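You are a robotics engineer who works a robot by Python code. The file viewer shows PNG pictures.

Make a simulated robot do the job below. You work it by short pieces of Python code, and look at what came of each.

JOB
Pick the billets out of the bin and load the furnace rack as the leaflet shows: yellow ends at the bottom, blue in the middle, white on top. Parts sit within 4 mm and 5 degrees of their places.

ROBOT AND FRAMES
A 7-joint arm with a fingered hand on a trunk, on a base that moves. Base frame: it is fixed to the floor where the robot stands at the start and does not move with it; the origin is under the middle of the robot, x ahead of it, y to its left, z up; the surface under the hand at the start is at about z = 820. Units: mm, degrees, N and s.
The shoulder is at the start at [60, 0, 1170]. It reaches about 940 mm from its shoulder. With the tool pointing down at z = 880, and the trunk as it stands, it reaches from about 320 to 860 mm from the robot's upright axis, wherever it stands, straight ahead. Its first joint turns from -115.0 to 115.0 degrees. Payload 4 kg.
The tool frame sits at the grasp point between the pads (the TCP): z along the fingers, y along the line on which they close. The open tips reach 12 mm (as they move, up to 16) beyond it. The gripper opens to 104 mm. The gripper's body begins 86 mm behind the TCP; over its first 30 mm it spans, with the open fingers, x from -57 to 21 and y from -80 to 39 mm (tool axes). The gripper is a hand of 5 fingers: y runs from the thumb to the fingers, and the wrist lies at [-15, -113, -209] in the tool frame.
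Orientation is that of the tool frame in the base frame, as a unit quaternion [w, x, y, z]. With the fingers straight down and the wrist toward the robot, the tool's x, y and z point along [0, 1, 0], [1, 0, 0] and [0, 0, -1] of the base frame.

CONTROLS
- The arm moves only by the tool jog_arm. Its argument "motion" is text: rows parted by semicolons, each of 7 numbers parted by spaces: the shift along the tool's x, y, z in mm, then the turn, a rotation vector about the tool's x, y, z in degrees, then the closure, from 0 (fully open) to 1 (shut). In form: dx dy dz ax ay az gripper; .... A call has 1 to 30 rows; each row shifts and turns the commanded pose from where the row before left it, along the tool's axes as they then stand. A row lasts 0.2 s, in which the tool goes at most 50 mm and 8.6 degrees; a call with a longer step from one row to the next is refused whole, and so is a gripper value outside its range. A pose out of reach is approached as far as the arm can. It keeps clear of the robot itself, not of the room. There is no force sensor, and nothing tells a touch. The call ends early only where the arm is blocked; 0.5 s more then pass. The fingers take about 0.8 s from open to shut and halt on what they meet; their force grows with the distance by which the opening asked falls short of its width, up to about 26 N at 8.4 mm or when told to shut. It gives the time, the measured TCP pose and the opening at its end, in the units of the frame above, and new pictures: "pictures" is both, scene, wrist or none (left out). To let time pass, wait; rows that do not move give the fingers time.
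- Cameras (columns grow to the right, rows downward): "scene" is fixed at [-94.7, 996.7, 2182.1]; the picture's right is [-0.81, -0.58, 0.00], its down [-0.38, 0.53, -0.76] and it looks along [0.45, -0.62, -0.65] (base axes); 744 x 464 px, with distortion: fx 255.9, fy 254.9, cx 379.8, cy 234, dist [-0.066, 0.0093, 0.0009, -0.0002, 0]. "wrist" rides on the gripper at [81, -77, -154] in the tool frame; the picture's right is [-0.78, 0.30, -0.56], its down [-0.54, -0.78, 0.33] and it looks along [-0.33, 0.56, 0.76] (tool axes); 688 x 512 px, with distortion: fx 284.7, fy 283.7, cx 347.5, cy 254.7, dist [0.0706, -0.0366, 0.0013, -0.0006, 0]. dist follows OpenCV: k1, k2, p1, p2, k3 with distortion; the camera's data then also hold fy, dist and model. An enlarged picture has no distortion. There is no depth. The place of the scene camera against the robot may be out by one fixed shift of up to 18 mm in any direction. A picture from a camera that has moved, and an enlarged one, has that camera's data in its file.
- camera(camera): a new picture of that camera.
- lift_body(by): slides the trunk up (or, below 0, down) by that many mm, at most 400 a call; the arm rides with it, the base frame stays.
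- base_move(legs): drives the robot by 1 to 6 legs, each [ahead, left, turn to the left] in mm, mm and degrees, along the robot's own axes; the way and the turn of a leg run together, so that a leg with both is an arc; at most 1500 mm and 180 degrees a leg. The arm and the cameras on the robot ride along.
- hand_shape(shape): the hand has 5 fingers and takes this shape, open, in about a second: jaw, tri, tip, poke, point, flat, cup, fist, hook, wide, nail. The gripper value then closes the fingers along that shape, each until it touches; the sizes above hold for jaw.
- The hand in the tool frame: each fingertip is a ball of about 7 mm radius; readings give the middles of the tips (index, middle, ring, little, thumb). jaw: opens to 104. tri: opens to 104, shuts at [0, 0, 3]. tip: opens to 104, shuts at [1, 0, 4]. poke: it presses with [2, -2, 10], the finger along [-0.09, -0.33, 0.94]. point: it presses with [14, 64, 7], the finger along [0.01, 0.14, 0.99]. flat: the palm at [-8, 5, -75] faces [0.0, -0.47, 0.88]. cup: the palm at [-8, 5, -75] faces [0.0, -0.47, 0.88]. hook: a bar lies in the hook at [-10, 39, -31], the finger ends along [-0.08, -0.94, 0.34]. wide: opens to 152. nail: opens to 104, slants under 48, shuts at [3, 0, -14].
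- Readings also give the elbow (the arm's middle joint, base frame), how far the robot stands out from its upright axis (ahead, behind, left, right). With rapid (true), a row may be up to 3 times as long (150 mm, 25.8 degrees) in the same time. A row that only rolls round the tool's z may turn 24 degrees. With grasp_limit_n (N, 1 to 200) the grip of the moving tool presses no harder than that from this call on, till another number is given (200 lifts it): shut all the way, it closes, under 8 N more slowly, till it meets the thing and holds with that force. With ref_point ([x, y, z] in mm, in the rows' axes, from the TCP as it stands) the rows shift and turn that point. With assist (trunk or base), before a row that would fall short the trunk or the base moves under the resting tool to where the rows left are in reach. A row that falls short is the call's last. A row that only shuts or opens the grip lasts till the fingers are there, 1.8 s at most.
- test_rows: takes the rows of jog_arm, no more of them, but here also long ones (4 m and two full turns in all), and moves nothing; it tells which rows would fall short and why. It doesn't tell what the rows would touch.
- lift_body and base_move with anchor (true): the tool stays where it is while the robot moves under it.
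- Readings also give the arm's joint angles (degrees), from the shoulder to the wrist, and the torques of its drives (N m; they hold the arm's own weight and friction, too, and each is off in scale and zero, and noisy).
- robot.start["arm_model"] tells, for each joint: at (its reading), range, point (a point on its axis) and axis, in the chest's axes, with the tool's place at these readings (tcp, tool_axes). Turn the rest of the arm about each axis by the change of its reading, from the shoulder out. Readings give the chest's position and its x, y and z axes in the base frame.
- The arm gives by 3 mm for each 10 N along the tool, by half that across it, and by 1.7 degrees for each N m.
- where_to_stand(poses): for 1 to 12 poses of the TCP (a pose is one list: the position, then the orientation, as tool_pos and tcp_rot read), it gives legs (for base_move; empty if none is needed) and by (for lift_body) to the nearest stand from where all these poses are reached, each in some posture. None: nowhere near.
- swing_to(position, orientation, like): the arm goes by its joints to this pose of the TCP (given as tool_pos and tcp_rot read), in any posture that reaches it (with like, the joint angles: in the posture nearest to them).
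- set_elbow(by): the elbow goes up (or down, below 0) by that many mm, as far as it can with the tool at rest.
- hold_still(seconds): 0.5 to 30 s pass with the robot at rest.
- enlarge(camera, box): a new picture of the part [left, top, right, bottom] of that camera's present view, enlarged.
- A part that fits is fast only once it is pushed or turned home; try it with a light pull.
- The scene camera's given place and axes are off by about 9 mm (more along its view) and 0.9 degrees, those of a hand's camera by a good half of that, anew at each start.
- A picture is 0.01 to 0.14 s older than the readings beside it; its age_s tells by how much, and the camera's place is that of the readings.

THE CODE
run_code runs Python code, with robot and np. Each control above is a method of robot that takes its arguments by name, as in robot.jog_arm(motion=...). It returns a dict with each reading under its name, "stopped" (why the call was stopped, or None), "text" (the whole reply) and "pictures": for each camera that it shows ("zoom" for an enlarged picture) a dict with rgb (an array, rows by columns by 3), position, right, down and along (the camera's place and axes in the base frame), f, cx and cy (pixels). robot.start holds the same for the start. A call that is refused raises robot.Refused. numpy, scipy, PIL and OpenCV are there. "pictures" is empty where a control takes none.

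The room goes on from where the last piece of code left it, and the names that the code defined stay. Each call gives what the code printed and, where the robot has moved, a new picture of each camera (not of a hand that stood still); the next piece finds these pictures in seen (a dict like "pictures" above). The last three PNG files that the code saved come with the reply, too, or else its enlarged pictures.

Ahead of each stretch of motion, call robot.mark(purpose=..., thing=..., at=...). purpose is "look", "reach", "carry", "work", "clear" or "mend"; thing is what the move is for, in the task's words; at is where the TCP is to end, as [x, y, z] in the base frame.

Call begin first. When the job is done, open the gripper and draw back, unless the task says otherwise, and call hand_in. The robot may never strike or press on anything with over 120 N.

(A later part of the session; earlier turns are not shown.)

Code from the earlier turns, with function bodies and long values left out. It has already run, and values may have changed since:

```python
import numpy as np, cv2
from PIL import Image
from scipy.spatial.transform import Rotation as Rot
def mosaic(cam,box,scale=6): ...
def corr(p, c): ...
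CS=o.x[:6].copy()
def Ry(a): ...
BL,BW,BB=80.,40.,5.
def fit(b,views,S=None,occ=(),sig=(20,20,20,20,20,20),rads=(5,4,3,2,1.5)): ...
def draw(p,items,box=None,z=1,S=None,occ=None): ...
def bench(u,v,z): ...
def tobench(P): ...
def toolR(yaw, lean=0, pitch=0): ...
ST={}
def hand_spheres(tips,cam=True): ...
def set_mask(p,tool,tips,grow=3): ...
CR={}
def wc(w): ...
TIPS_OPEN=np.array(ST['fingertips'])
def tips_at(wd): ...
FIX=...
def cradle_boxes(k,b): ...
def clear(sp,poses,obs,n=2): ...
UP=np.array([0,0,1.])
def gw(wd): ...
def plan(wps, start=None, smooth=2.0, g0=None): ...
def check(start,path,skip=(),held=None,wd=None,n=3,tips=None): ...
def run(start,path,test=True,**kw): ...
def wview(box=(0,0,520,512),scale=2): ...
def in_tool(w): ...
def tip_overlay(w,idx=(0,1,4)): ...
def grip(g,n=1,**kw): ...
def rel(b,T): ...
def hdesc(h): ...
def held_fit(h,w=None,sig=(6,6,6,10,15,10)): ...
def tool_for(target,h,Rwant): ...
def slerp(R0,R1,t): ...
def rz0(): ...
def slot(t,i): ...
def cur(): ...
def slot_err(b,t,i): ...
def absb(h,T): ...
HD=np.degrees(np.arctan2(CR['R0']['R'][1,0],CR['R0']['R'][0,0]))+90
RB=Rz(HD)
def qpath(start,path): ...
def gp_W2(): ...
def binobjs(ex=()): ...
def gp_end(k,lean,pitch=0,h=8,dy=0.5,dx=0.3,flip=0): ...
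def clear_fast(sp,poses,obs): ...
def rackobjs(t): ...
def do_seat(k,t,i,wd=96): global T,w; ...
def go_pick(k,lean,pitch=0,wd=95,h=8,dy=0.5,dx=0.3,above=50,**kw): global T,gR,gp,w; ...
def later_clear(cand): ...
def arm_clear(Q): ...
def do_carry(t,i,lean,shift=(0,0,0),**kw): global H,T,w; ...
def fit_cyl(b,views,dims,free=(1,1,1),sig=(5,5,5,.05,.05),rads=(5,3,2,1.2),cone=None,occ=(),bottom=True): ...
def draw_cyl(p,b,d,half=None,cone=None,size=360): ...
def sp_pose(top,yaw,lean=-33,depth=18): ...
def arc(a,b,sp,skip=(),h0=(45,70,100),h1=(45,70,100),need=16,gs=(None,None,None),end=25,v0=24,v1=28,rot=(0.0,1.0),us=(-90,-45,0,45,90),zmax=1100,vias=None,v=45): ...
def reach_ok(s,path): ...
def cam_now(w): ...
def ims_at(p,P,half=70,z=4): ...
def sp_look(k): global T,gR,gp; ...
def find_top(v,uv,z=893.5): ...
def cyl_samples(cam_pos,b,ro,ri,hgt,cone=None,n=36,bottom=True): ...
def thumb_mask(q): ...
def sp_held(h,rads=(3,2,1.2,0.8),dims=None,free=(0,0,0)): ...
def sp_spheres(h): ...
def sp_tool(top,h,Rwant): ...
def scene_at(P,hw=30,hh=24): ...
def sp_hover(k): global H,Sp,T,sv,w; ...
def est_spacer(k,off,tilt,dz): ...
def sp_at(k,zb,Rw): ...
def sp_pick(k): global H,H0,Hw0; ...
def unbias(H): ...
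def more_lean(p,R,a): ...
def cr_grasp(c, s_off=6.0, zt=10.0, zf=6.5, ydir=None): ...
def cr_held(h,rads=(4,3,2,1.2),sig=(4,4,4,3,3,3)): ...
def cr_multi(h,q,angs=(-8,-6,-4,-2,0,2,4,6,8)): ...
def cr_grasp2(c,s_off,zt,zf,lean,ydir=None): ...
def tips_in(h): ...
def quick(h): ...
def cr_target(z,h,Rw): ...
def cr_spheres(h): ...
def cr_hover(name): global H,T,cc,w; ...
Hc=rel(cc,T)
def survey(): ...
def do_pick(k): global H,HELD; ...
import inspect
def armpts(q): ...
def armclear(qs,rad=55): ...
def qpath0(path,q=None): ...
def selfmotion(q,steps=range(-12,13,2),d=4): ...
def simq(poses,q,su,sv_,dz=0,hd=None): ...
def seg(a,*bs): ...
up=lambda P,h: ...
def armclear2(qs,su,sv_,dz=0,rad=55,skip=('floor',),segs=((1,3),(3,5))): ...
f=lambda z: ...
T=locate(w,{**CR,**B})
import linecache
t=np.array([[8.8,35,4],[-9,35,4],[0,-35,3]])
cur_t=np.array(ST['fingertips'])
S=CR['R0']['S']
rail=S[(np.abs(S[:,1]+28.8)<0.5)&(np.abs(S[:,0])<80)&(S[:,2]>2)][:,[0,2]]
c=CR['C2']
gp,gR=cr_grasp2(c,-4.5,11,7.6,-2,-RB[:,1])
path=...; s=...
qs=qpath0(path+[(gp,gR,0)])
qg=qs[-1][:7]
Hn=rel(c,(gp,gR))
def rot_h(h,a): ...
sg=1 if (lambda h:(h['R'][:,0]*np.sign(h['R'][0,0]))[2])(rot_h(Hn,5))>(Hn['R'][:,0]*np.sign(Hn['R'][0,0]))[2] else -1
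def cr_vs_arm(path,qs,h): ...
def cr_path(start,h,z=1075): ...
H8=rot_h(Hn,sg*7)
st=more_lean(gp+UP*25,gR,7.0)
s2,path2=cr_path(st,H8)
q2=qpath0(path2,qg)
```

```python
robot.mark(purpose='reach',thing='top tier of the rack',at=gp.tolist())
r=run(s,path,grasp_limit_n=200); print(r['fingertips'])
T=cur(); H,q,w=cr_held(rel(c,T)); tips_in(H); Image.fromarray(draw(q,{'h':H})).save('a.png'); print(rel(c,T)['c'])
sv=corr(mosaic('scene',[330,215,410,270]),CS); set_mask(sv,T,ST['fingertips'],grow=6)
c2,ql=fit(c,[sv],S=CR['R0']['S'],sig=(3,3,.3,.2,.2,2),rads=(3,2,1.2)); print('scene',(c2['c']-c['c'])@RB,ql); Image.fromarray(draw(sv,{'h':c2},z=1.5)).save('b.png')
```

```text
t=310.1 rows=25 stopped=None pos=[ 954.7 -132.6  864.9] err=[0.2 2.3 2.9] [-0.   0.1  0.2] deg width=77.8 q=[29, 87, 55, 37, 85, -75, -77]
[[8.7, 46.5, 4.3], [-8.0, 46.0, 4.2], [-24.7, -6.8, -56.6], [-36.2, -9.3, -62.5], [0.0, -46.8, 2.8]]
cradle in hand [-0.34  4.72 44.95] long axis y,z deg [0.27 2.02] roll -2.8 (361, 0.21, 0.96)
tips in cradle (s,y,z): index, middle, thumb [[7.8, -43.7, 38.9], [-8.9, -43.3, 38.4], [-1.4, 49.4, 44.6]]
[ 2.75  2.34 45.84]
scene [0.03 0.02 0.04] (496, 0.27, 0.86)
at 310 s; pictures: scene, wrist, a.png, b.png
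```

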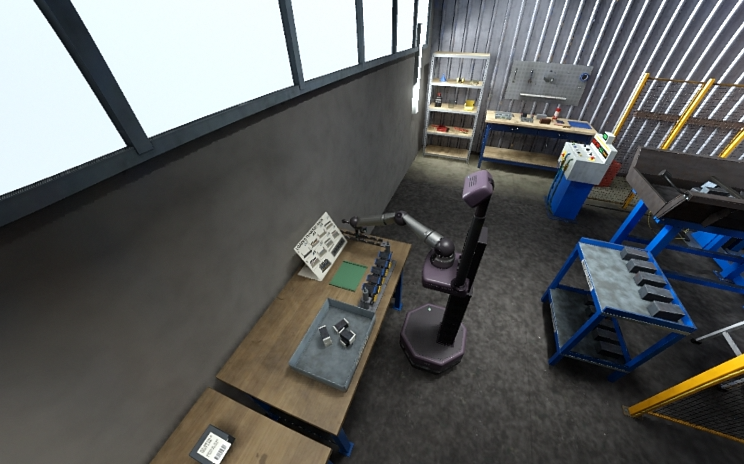

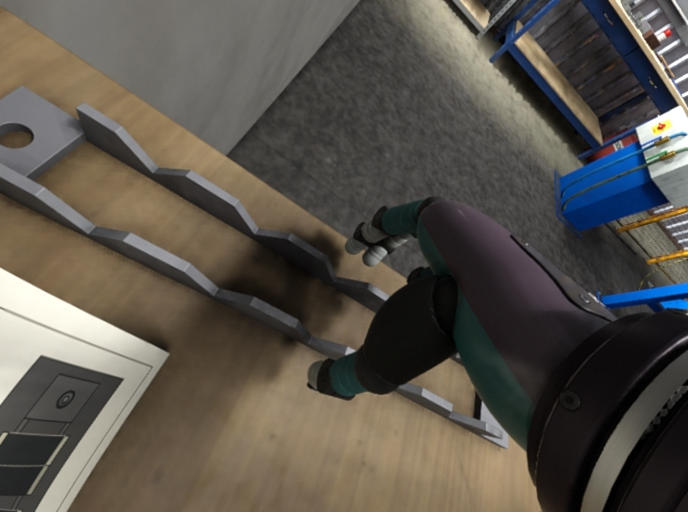

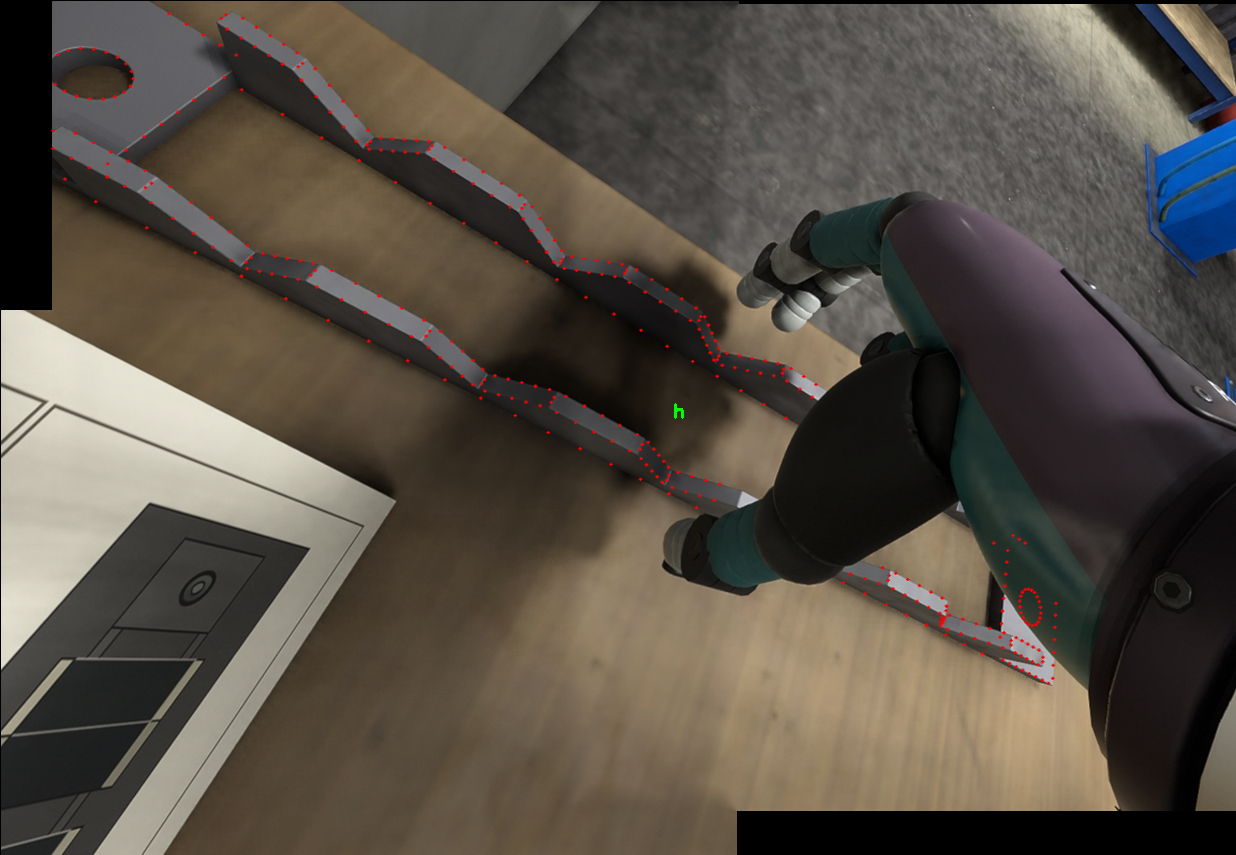

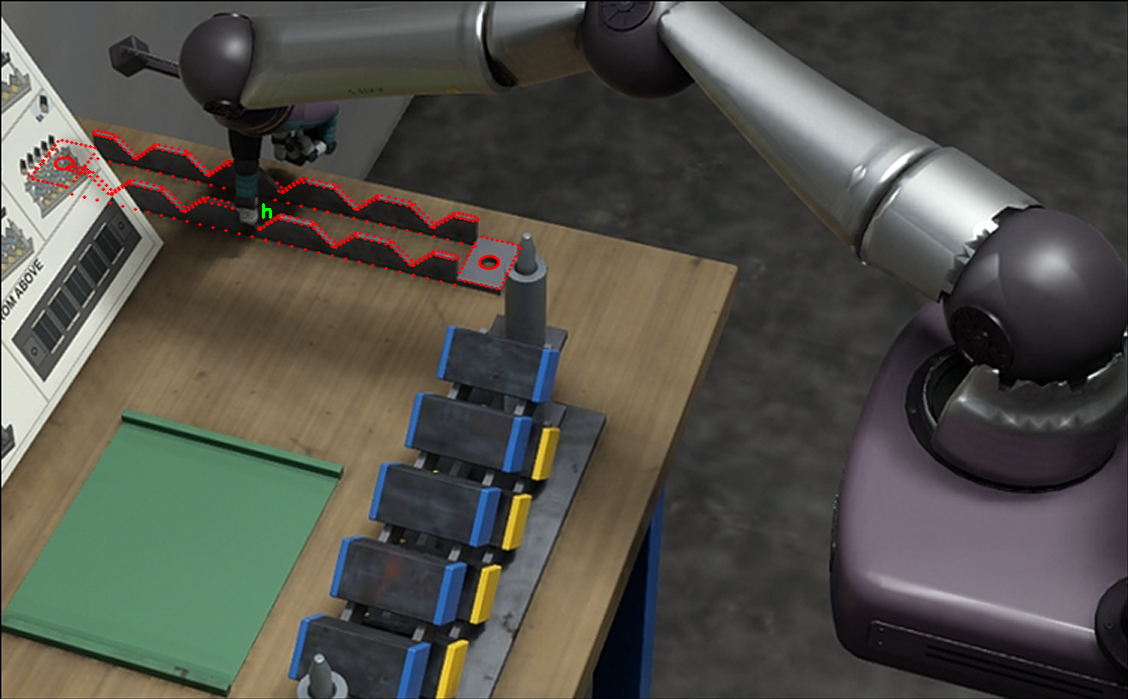

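```python
def T_from(h,c):
    R=c['R']@h['R'].T; return c['c']-R@h['c'],R
T=T_from(H,c); print(T[0]-cur()[0],Rot.from_matrix(T[1]@cur()[1].T).as_rotvec(degrees=True))
s,path=plan([(gp+UP*16,gR,None,14),(gp+UP*1.0,gR,None,8)],start=T,smooth=1.5); r=run(s,path); print(r['fingertips'],r['joint torques'])
H,q,w=cr_held(rel(c,(gp,gR))); tips_in(H); Image.fromarray(draw(q,{'h':H})).save('a.png')
Image.fromarray(robot.enlarge(camera='scene',box=[338,222,378,247])['pictures']['zoom']['rgb']).save('b.png')
```

```text
[ 2.24  3.18 -0.67] [ 0.03 -0.06  0.17]
t=311.5 rows=5 stopped=None pos=[ 953.1 -137.1  833.8] err=[-1.4 -2.2  2.8] [-0.3 -0.1  0.2] deg width=77.6 q=[29, 90, 54, 36, 84, -73, -76]
[[8.7, 46.5, 4.3], [-8.1, 45.9, 3.0], [-24.7, -6.8, -56.6], [-36.2, -9.3, -62.5], [0.0, -46.8, 2.8]] [-0.48, -21.34, 2.48, -3.8, -0.3, -0.15, 0.05]
cradle in hand [ 4.71 -0.45 16.  ] long axis y,z deg [0.25 2.02] roll -2.6 (275, 0.19, 0.99)
tips in cradle (s,y,z): index, middle, thumb [[3.8, -47.4, 9.7], [-13.1, -46.9, 10.4], [-5.4, 45.7, 15.1]]
at 312 s; pictures: scene, wrist, a.png, b.png
```

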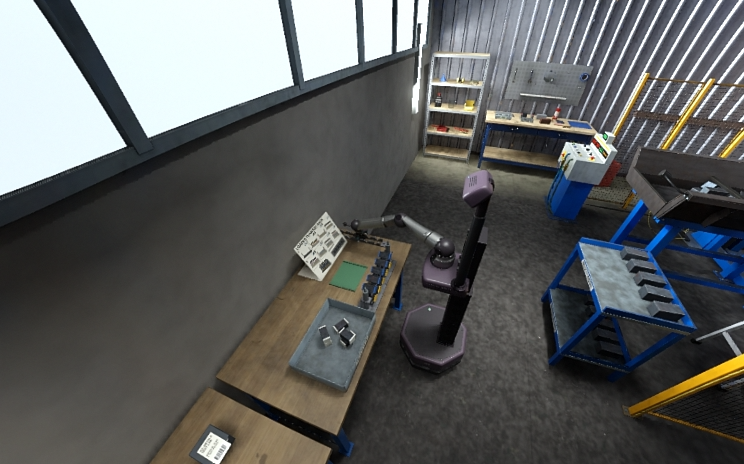

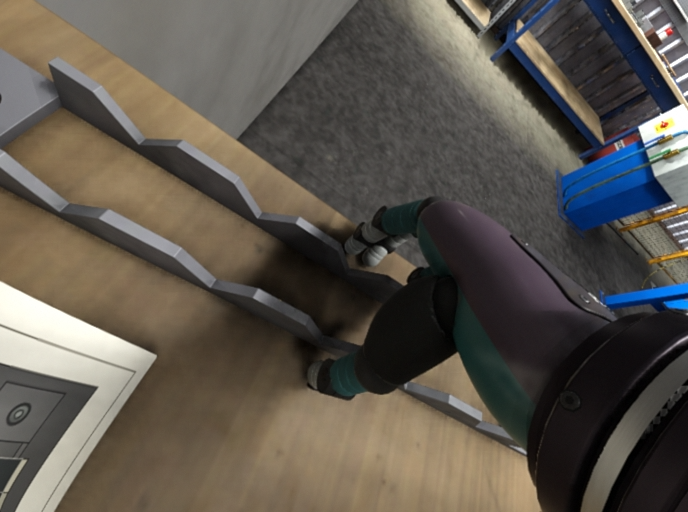

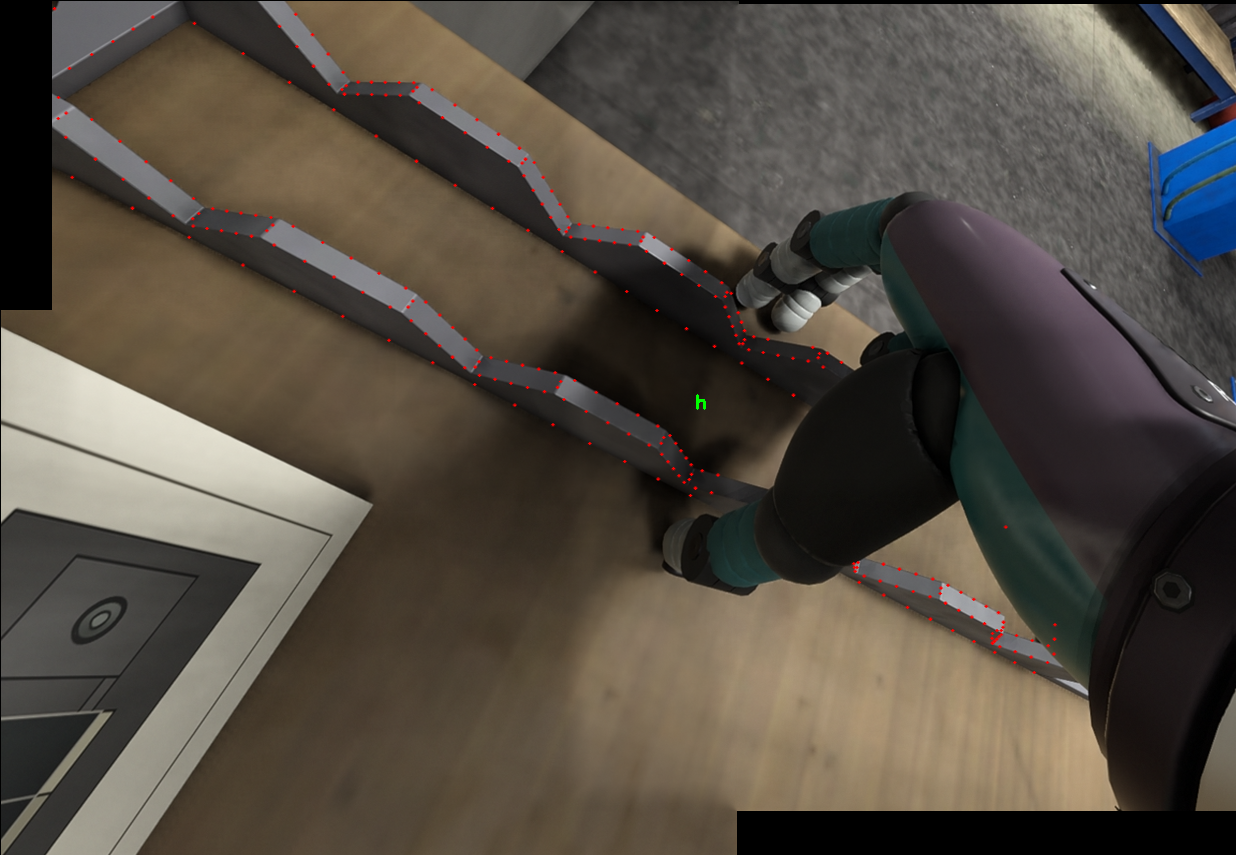

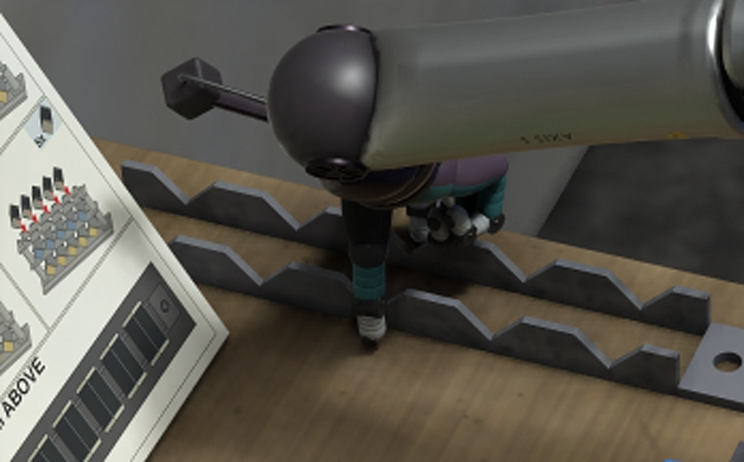

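```python
T=T_from(H,c)
gp,gR=cr_grasp2(c,-4.3,10.2,6.6,-2,-RB[:,1]); print((gp-T[0])@RB,Rot.from_matrix(gR@T[1].T).as_rotvec(degrees=True)@RB)
s,path=plan([(gp,gR,None,3)],start=T,smooth=0.8); r=run(s,path); print(r['fingertips'],r['joint torques'])
H,q,w=cr_held(rel(c,(gp,gR))); tips_in(H)
Image.fromarray(robot.enlarge(camera='scene',box=[345,228,369,243])['pictures']['zoom']['rgb']).save('b.png')
Image.fromarray(robot.enlarge(camera='wrist',box=[280,200,480,410])['pictures']['zoom']['rgb']).save('a.png')
```

```text
[ 0.85  0.5  -3.91] [ 0.38  0.03 -0.24]
t=312.7 rows=3 stopped=None pos=[ 954.5 -136.   834.9] err=[-0.2 -1.2  5.8] [-0.9  0.1 -0.6] deg width=77.6 q=[28, 91, 54, 34, 84, -73, -77]
[[8.7, 46.5, 4.3], [-9.8, 46.6, 4.5], [-24.7, -6.8, -56.6], [-36.2, -9.3, -62.5], [-0.3, -47.9, 2.9]] [0.48, -18.22, 2.62, -2.62, 0.52, 0.41, 0.0]
cradle in hand [ 2.92 -0.37 15.39] long axis y,z deg [-0.4   1.79] roll -2.2 (274, 0.18, 0.99)
tips in cradle (s,y,z): index, middle, thumb [[5.1, -47.3, 9.5], [-13.4, -47.2, 8.7], [-3.3, 47.0, 14.2]]
at 313 s; pictures: scene, wrist, b.png, a.png
```

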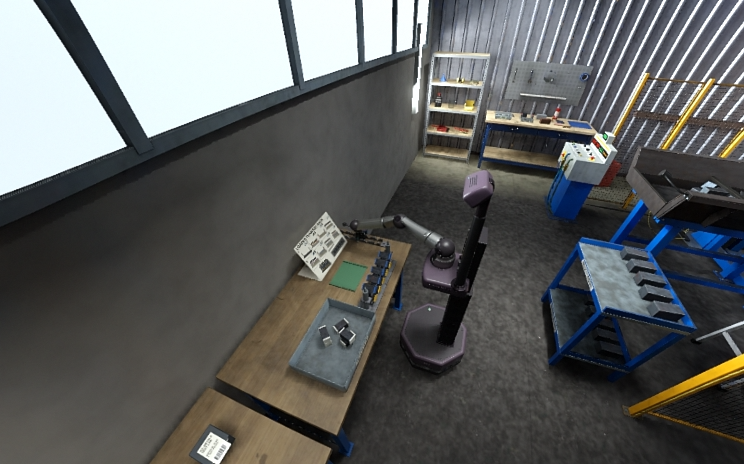

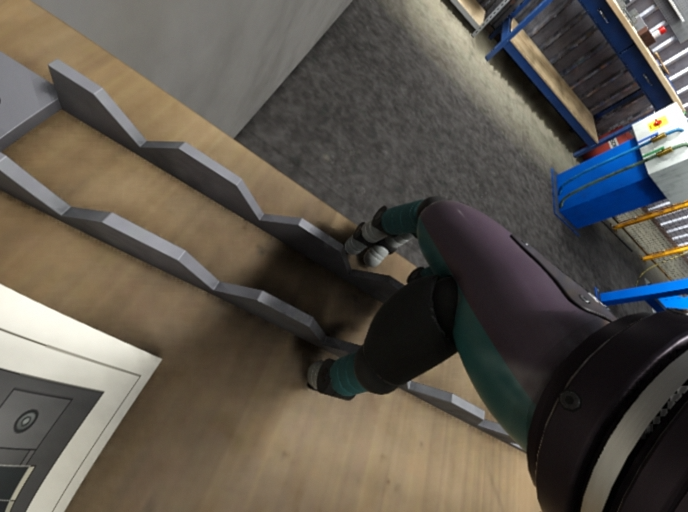

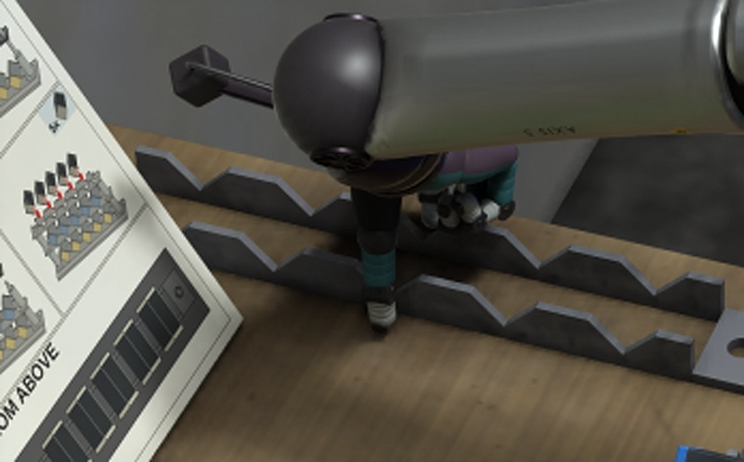

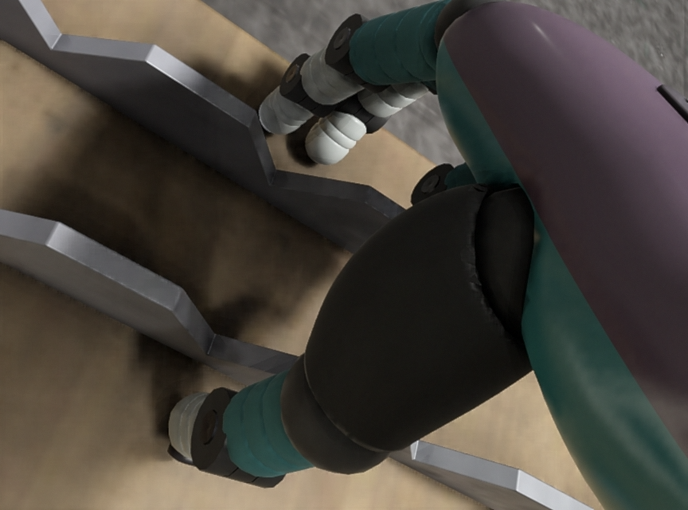

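```python
s=(gp,gR); gp,gR=cr_grasp2(c,-4.6,10.2,9.2,-2,-RB[:,1])
s,path=plan([(gp,gR,None,3,2)],start=s,smooth=0.8); r=run(s,path); print(r['fingertips'],r['joint torques'])
H,q,w=cr_held(rel(c,(gp,gR))); tips_in(H)
Image.fromarray(robot.enlarge(camera='scene',box=[345,228,369,243])['pictures']['zoom']['rgb']).save('b.png')
Image.fromarray(robot.enlarge(camera='wrist',box=[280,200,480,410])['pictures']['zoom']['rgb']).save('a.png')
```

```text
t=313.7 rows=2 stopped=None pos=[ 953.8 -135.9  833.7] err=[-0.6 -1.1  3.3] [-0.8 -0.2 -0.6] deg width=78.2 q=[28, 90, 53, 35, 83, -74, -74]
[[8.7, 46.5, 4.3], [-8.4, 46.8, 4.1], [-24.7, -6.8, -56.6], [-36.2, -9.3, -62.5], [-0.3, -47.9, 2.9]] [0.76, -20.68, 2.3, -3.23, -0.18, 0.56, 0.05]
cradle in hand [ 3.83  0.11 14.77] long axis y,z deg [-0.53  1.98] roll -0.3 (265, 0.17, 1.0)
tips in cradle (s,y,z): index, middle, thumb [[4.1, -46.5, 10.4], [-13.0, -46.6, 10.0], [-4.1, 48.0, 11.9]]
at 314 s; pictures: scene, wrist, b.png, a.png
```

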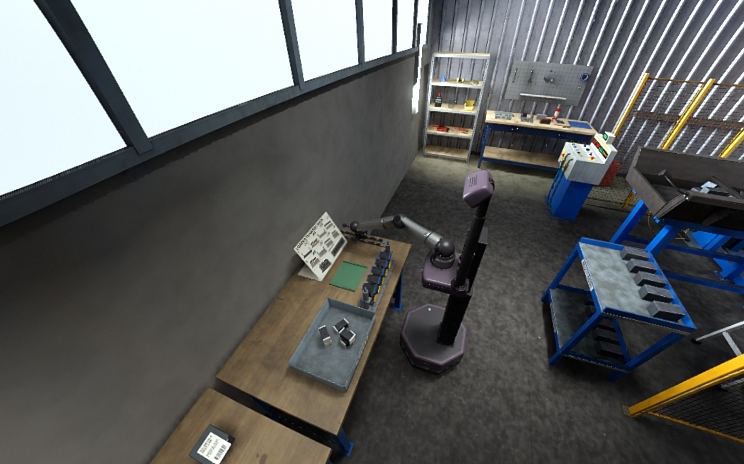

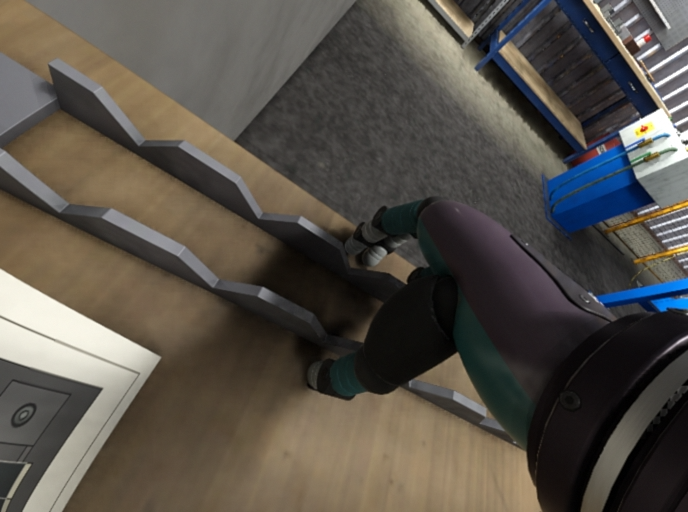

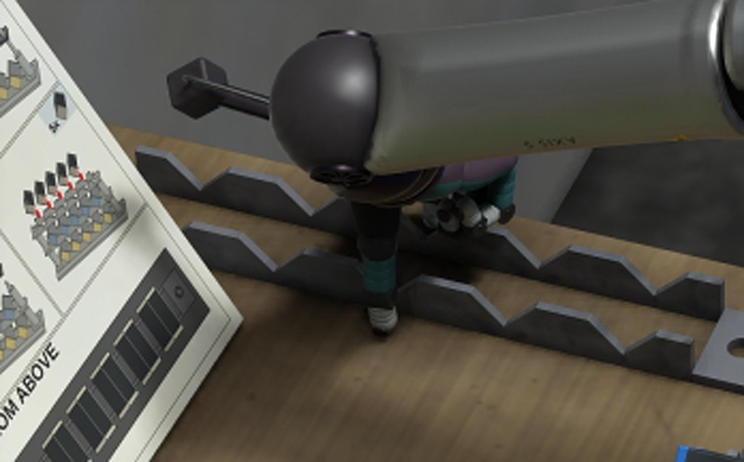

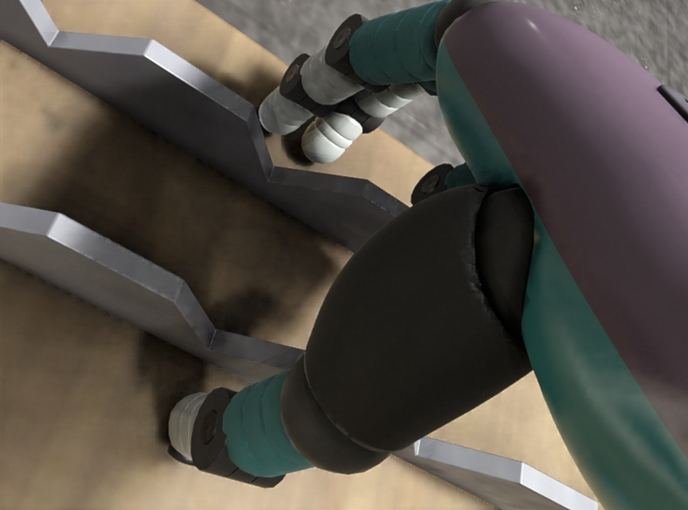

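```python
r=grip(1.0,4); H,q,w=cr_held(H); tips_in(H); Hg=dict(H); print(r['joint torques'])
pp,pR=cr_target(996.3,H,toolR(HD,-5))
t=np.array(r['fingertips'])
if 48<r['width']<66 and abs(np.degrees(H['R'][1,0]))<2.5:
    robot.mark(purpose='carry',thing='top tier of the rack',at=pp.tolist())
    p2,R2=more_lean(gp+UP*30,gR,4.0)
    s,path=plan([(gp+UP*8,more_lean(gp,gR,1.0)[1],None,5),(p2,R2,None,8,2)],start=(gp,gR),smooth=1.5); r=run(s,path); print(r['fingertips'],r['joint torques'],r['width'])
    w=wview((0,0,600,512)); q=in_tool(w); H=cr_multi(Hg,q,angs=(-8,-6,-4,-2,0,2)); tips_in(H)
    cc=absb(H,cur()); print(tobench(np.array([cc['c']+cc['R']@[sx*225,sy*29,0] for sx in(-1,1) for sy in (-1,1)])))
Image.fromarray(draw(q,{'h':H})).save('a.png')
Image.fromarray(robot.enlarge(camera='scene',box=[330,218,394,258])['pictures']['zoom']['rgb']).save('b.png')
```

```text
grip t=315.9 48.0 [[9.0, 31.7, 3.7], [-7.7, 33.6, 2.3], [-26.0, -6.7, -63.2], [-36.0, -8.1, -67.9], [-0.2, -33.6, 2.3]] [952.5, -135.0, 831.8] None
cradle in hand [ 3.38  0.84 13.59] long axis y,z deg [-0.52  2.25] roll -0.7 (252, 0.19, 0.98)
tips in cradle (s,y,z): index, middle, thumb [[4.9, -31.0, 9.7], [-11.8, -32.8, 10.4], [-3.7, 34.3, 11.6]]
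[0.06, -21.17, 2.32, -3.81, -0.35, 0.06, -0.08]
at 316 s; pictures: scene, wrist, a.png, b.png
```

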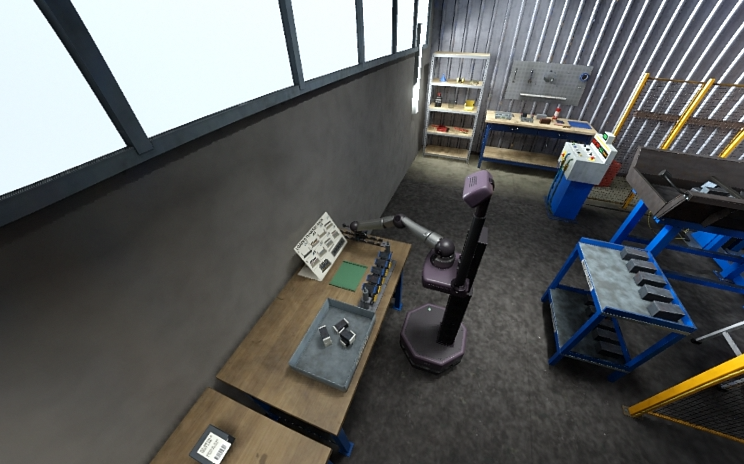

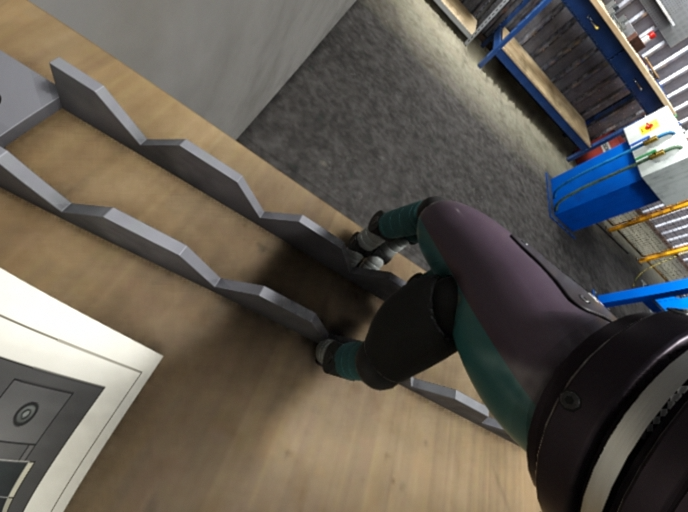

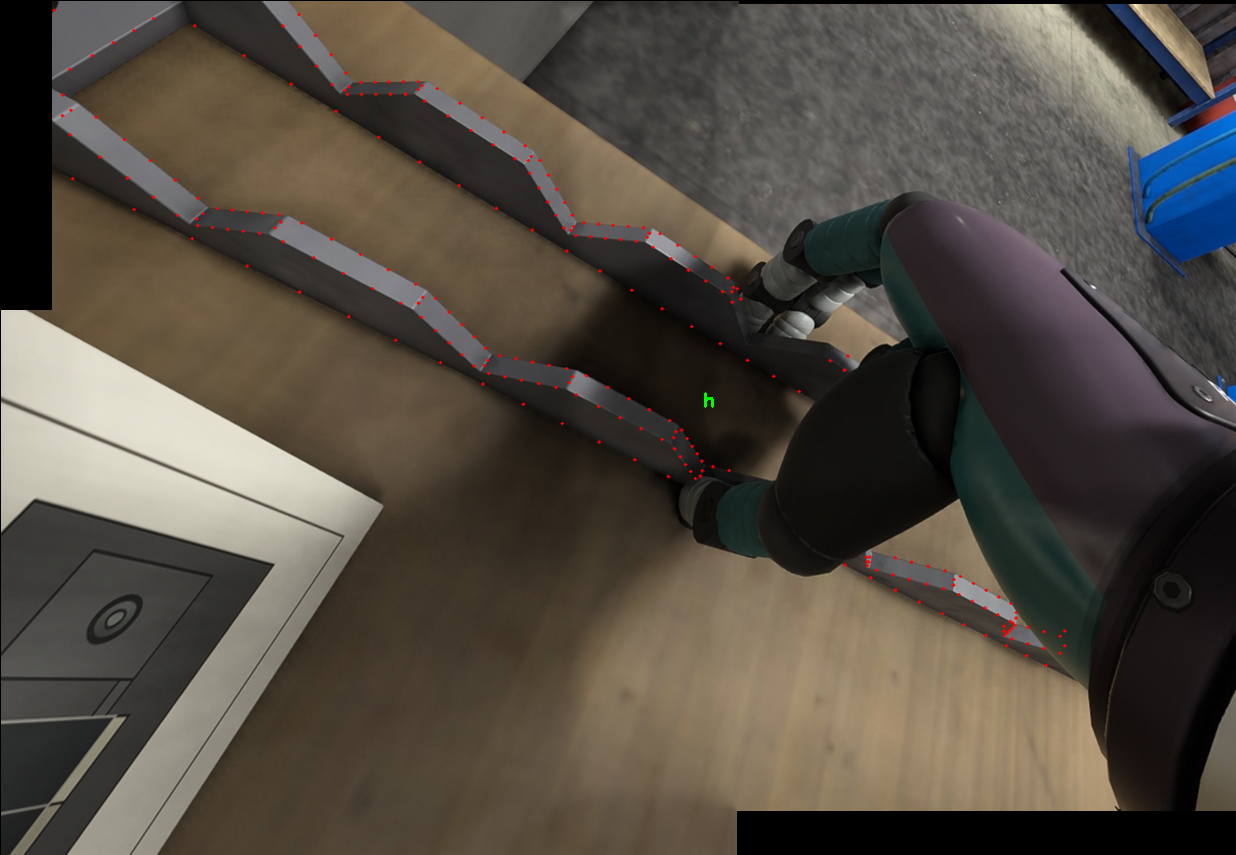

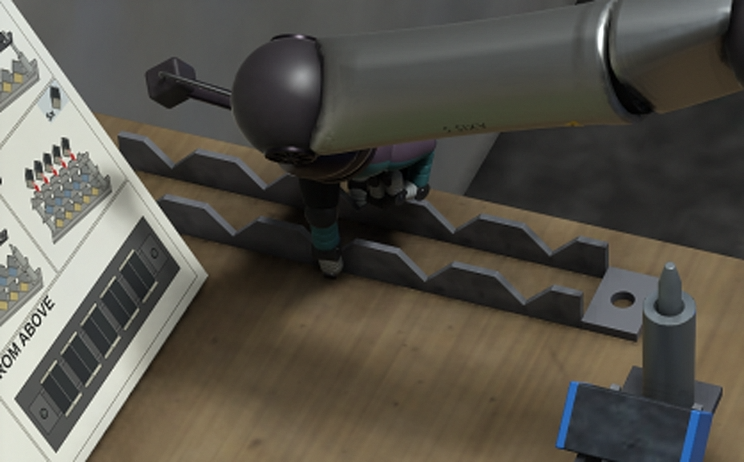

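```python
print(BL)
robot.mark(purpose='carry',thing='top tier of the rack',at=pp.tolist())
p2,R2=more_lean(gp+UP*30,gR,4.0)
s,path=plan([(gp+UP*8,more_lean(gp,gR,1.0)[1],None,5),(p2,R2,None,8,2)],start=(gp,gR),smooth=1.5); r=run(s,path); print(r['fingertips'],r['joint torques'],r['width'])
w=wview((0,0,600,512)); q=in_tool(w); H=cr_multi(Hg,q,angs=(-8,-6,-4,-2,0,2)); tips_in(H)
cc=absb(H,cur()); print(tobench(np.array([cc['c']+cc['R']@[sx*225,sy*29,0] for sx in(-1,1) for sy in (-1,1)])))
Image.fromarray(draw(q,{'h':H})).save('a.png')
Image.fromarray(robot.enlarge(camera='scene',box=[330,218,394,258])['pictures']['zoom']['rgb']).save('b.png')
```

```text
79.5054534844902
t=317.6 rows=6 stopped=None pos=[ 954.8 -135.7  858.5] err=[ 0.6 -0.8 -1.9] [ 0.1  0.2 -0.2] deg width=46.4 q=[32, 86, 54, 44, 82, -72, -69]
[[9.0, 31.7, 3.7], [-9.3, 34.8, 2.9], [-25.5, -3.1, -65.6], [-36.9, -5.9, -69.0], [-1.1, -34.3, 2.8]] [0.23, -31.97, 4.74, -6.93, -1.76, -0.23, 0.27] 46.4
cradle in hand [ 2.5   0.79 15.04] long axis y,z deg [-2.15  3.68] roll -0.7 (284, 0.16, 0.98)
tips in cradle (s,y,z): index, middle, thumb [[4.6, -31.2, 11.4], [-13.8, -33.7, 10.9], [-3.1, 35.1, 12.4]]
[[  68.39 -413.38  835.98]
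 [  66.28 -355.42  836.11]
 [ 517.74 -396.99  853.95]
 [ 515.62 -339.03  854.08]]
at 318 s; pictures: scene, wrist, a.png, b.png
```

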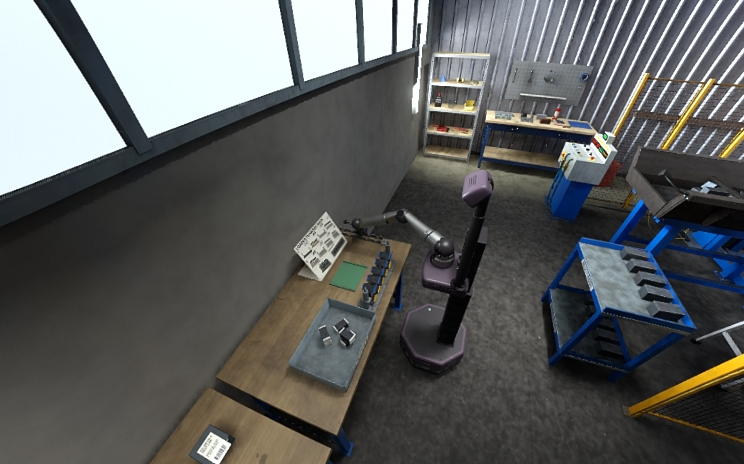

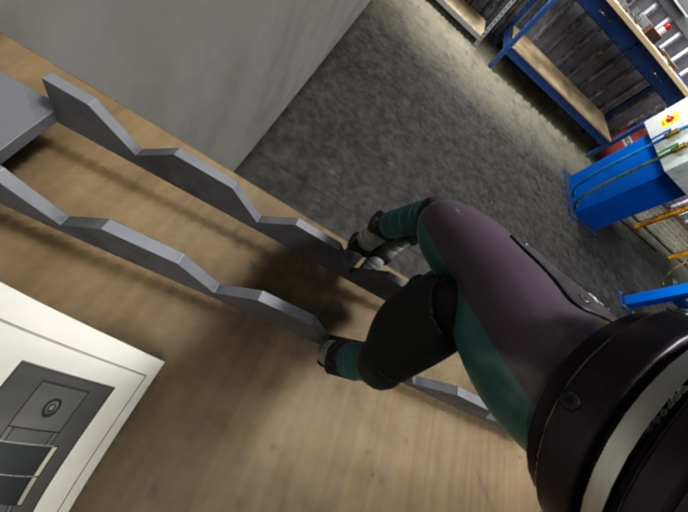

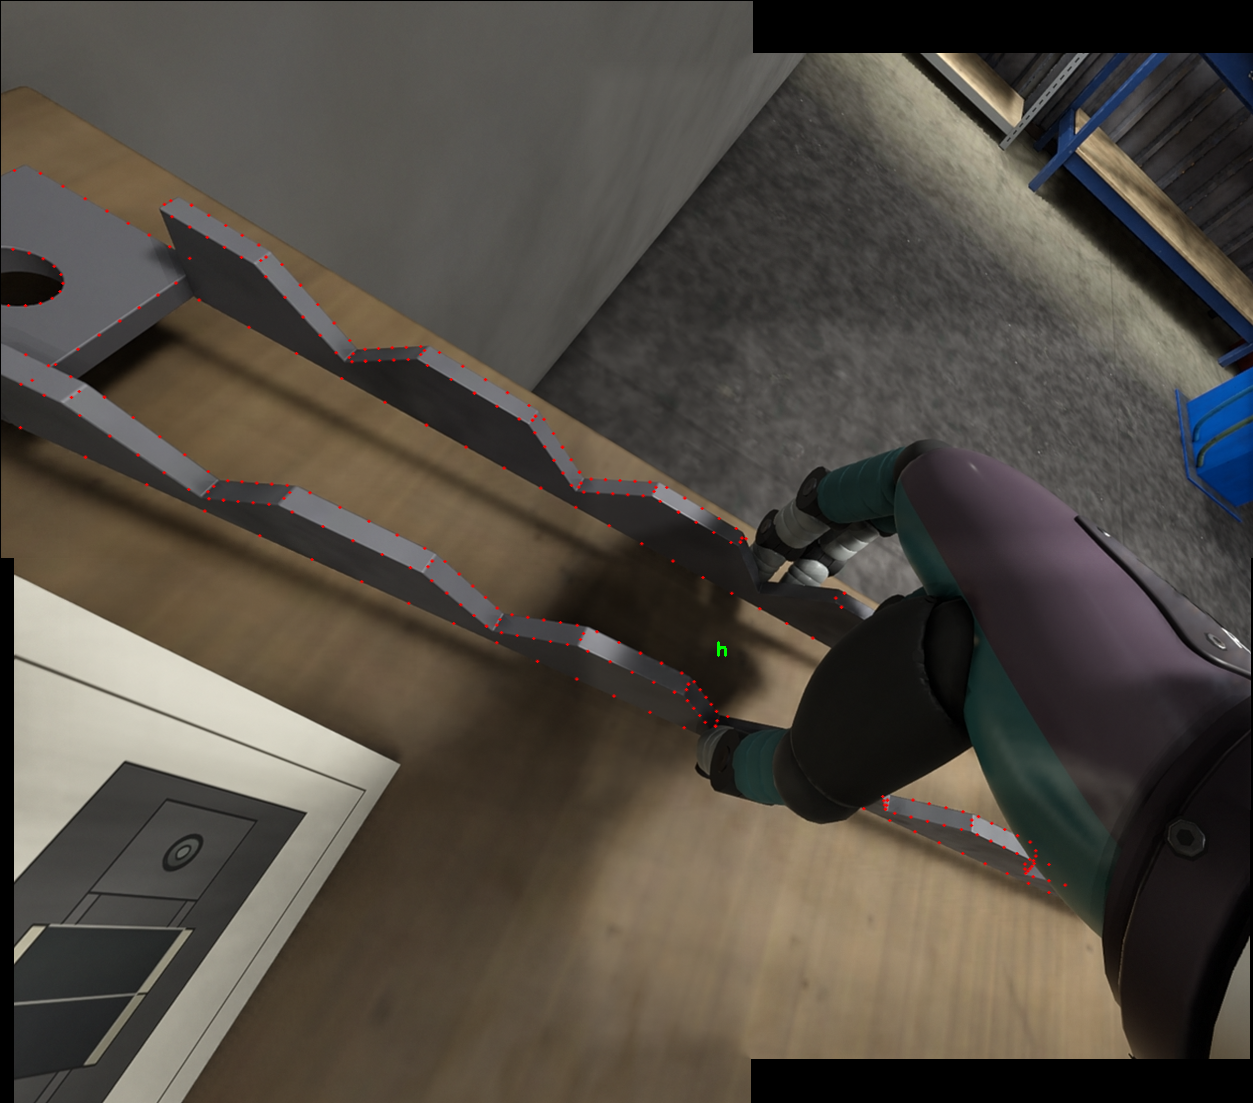

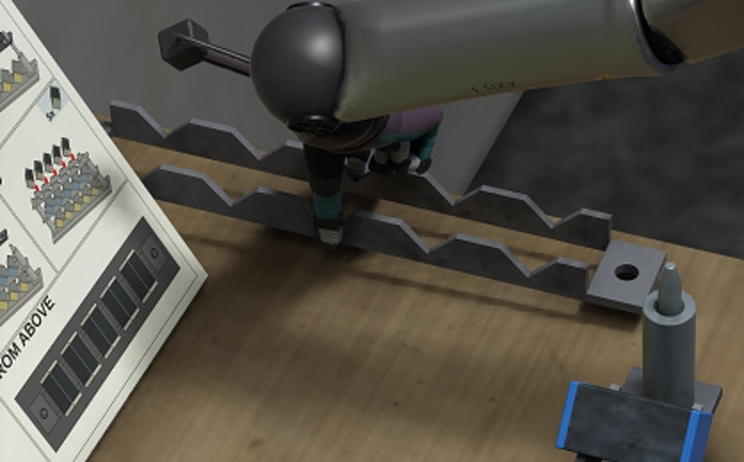

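```python
H7=rot_h(H,sg*3.0); ax=H7['R'][:,0]*np.sign(H7['R'][0,0]); print(np.degrees(ax[1:]))
def cr_path(start,h,z=1074):
    p0,R0=start; pp,pR=cr_target(z,h,toolR(HD,-7))
    return plan([(p0+UP*22+RB@[-22,-10,0],R0,None,14),(bench(185,-395,945),R0,None,26),(bench(135,-350,1035),slerp(R0,pR,.22),None,28,4.5),(bench(105,-150,z+18),slerp(R0,pR,.8),None,32,5),(pp+UP*6+RB@[25,-25,0],pR,None,28,4.5),(pp,pR,None,16)],start=start,smooth=3)
s2,path2=cr_path((p2,R2),H7); q2=qpath0(path2); print(len(path2),q2[-1].round(0),q2[:,7].max(),np.abs(np.diff(q2,axis=0)).max(),min(armclear(q2)),reach_ok(s2,path2))
for a in (-5,0,6):
    h=rot_h(H7,sg*a); print(a,[(x[0],x[1],x[2]) for x in check(s2,path2[1:],held=cr_spheres(h),wd=58,n=5,skip=('C2',))],cr_vs_arm(path2,q2,h).min())
sp=cr_spheres(H7); print([clear(sp,[(p,R)],{'l':FIX['leaflet']},1)[0][0] for p,R,g in path2])
```

```text
[-2.15  6.66]
32 [ 64.  43. 102. 129.  96. -52. -94.   0.] 5.197540203376165e-13 5.9401082648589565 (92, 'postR', [-76, -297, 1195], [249, -266, 1071]) True
-5 [(12.3, 'table', 0), (25.5, 'postR', 30), (28.9, 'leaflet', 0), (57.7, 'S2', 30), (61.1, 'postL', 30)] 178.0
0 [(26.4, 'table', 0), (28.8, 'leaflet', 0), (43.5, 'postL', 30), (43.5, 'postR', 30), (76.7, 'S1', 30)] 176.0
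6 [(2.8, 'table', 0), (21.3, 'postL', 30), (25.4, 'leaflet', 7), (53.2, 'S1', 30), (62.5, 'postR', 24)] 171.0
[28.3, 30.2, 32.7, 35.5, 37.5, 39.0, 37.7, 34.4, 41.7, 60.7, 76.9, 95.0, 111.3, 124.9, 137.3, 150.9, 165.8, 181.8, 198.8, 216.8, 235.7, 255.7, 277.4, 300.3, 324.3, 350.2, 375.2, 393.8, 407.2, 414.8, 418.8, 420.5]
at 318 s; pictures: scene, wrist
```

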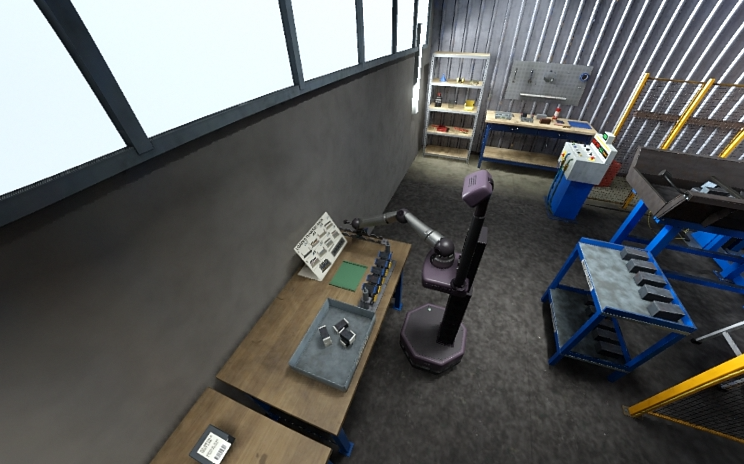

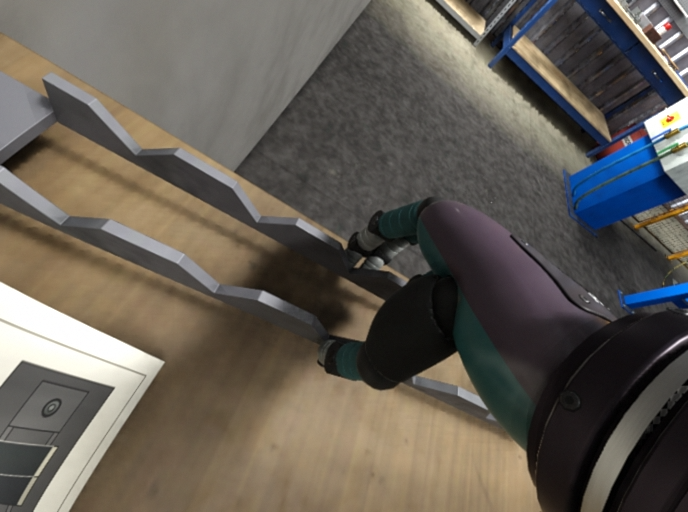

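```python
def cr_path(start,h,z=1073):
    p0,R0=start; pp,pR=cr_target(z,h,toolR(HD,-7))
    return plan([(p0+UP*22+RB@[-22,-10,0],R0,None,15),(bench(185,-395,945),R0,None,29),(bench(135,-350,1035),slerp(R0,pR,.22),None,30,4.8),(bench(105,-150,z+18),slerp(R0,pR,.8),None,34,5.4),(pp+UP*6+RB@[25,-25,0],pR,None,31,4.8),(pp,pR,None,18)],start=start,smooth=3)
s2,path2=cr_path((p2,R2),H7); print(len(path2)); assert len(path2)<=30 and reach_ok(s2,path2)
r=run(s2,path2,test=False); print(r['fingertips'],r['width'])
w=wview((0,0,600,512)); q=in_tool(w); H=cr_multi(H,q,angs=(-8,-6,-4,-2,0,2))
cr_hover('C2')
```

```text
29
t=323.8 rows=29 stopped=None pos=[ 571.8  140.3 1088.9] err=[0.8 1.8 1.1] [ 0.3  0.  -0.6] deg width=46.2 q=[63, 45, 102, 130, 95, -54, -94]
[[9.8, 32.5, 4.1], [-9.3, 34.8, 2.9], [-25.5, -3.1, -65.6], [-36.9, -5.9, -69.0], [-0.4, -34.4, 3.3]] 46.2
cradle in hand [ 2.38  0.87 16.24] long axis y,z deg [-1.28  8.68] roll -0.8 (294, 0.18, 0.99)
cradle in hand [ 2.38  0.88 16.24] long axis y,z deg [-1.28  8.68] roll -0.8 (296, 0.18, 0.99)
tips in cradle (s,y,z): index, middle, thumb [[4.8, -31.9, 12.7], [-14.3, -33.8, 11.0], [-3.9, 35.2, 12.8]]
locate n=941 med=0.52 in=0.80 dv=[-1.    0.42 -0.49  0.05  0.13 -0.07] tool-reading=[-0.5   0.27 -1.88] [-0.11  0.05  0.09]
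wrist L [ 5.6  2.8 35.5] R [-3.6  2.4 48.8] roll 0.0
both L [ 5.5  2.5 36. ] R [-3.9  2.1 49.2] roll 0.2
(547, 0.35, 0.92)
at 324 s; pictures: scene, wrist, a.png, b.png
```

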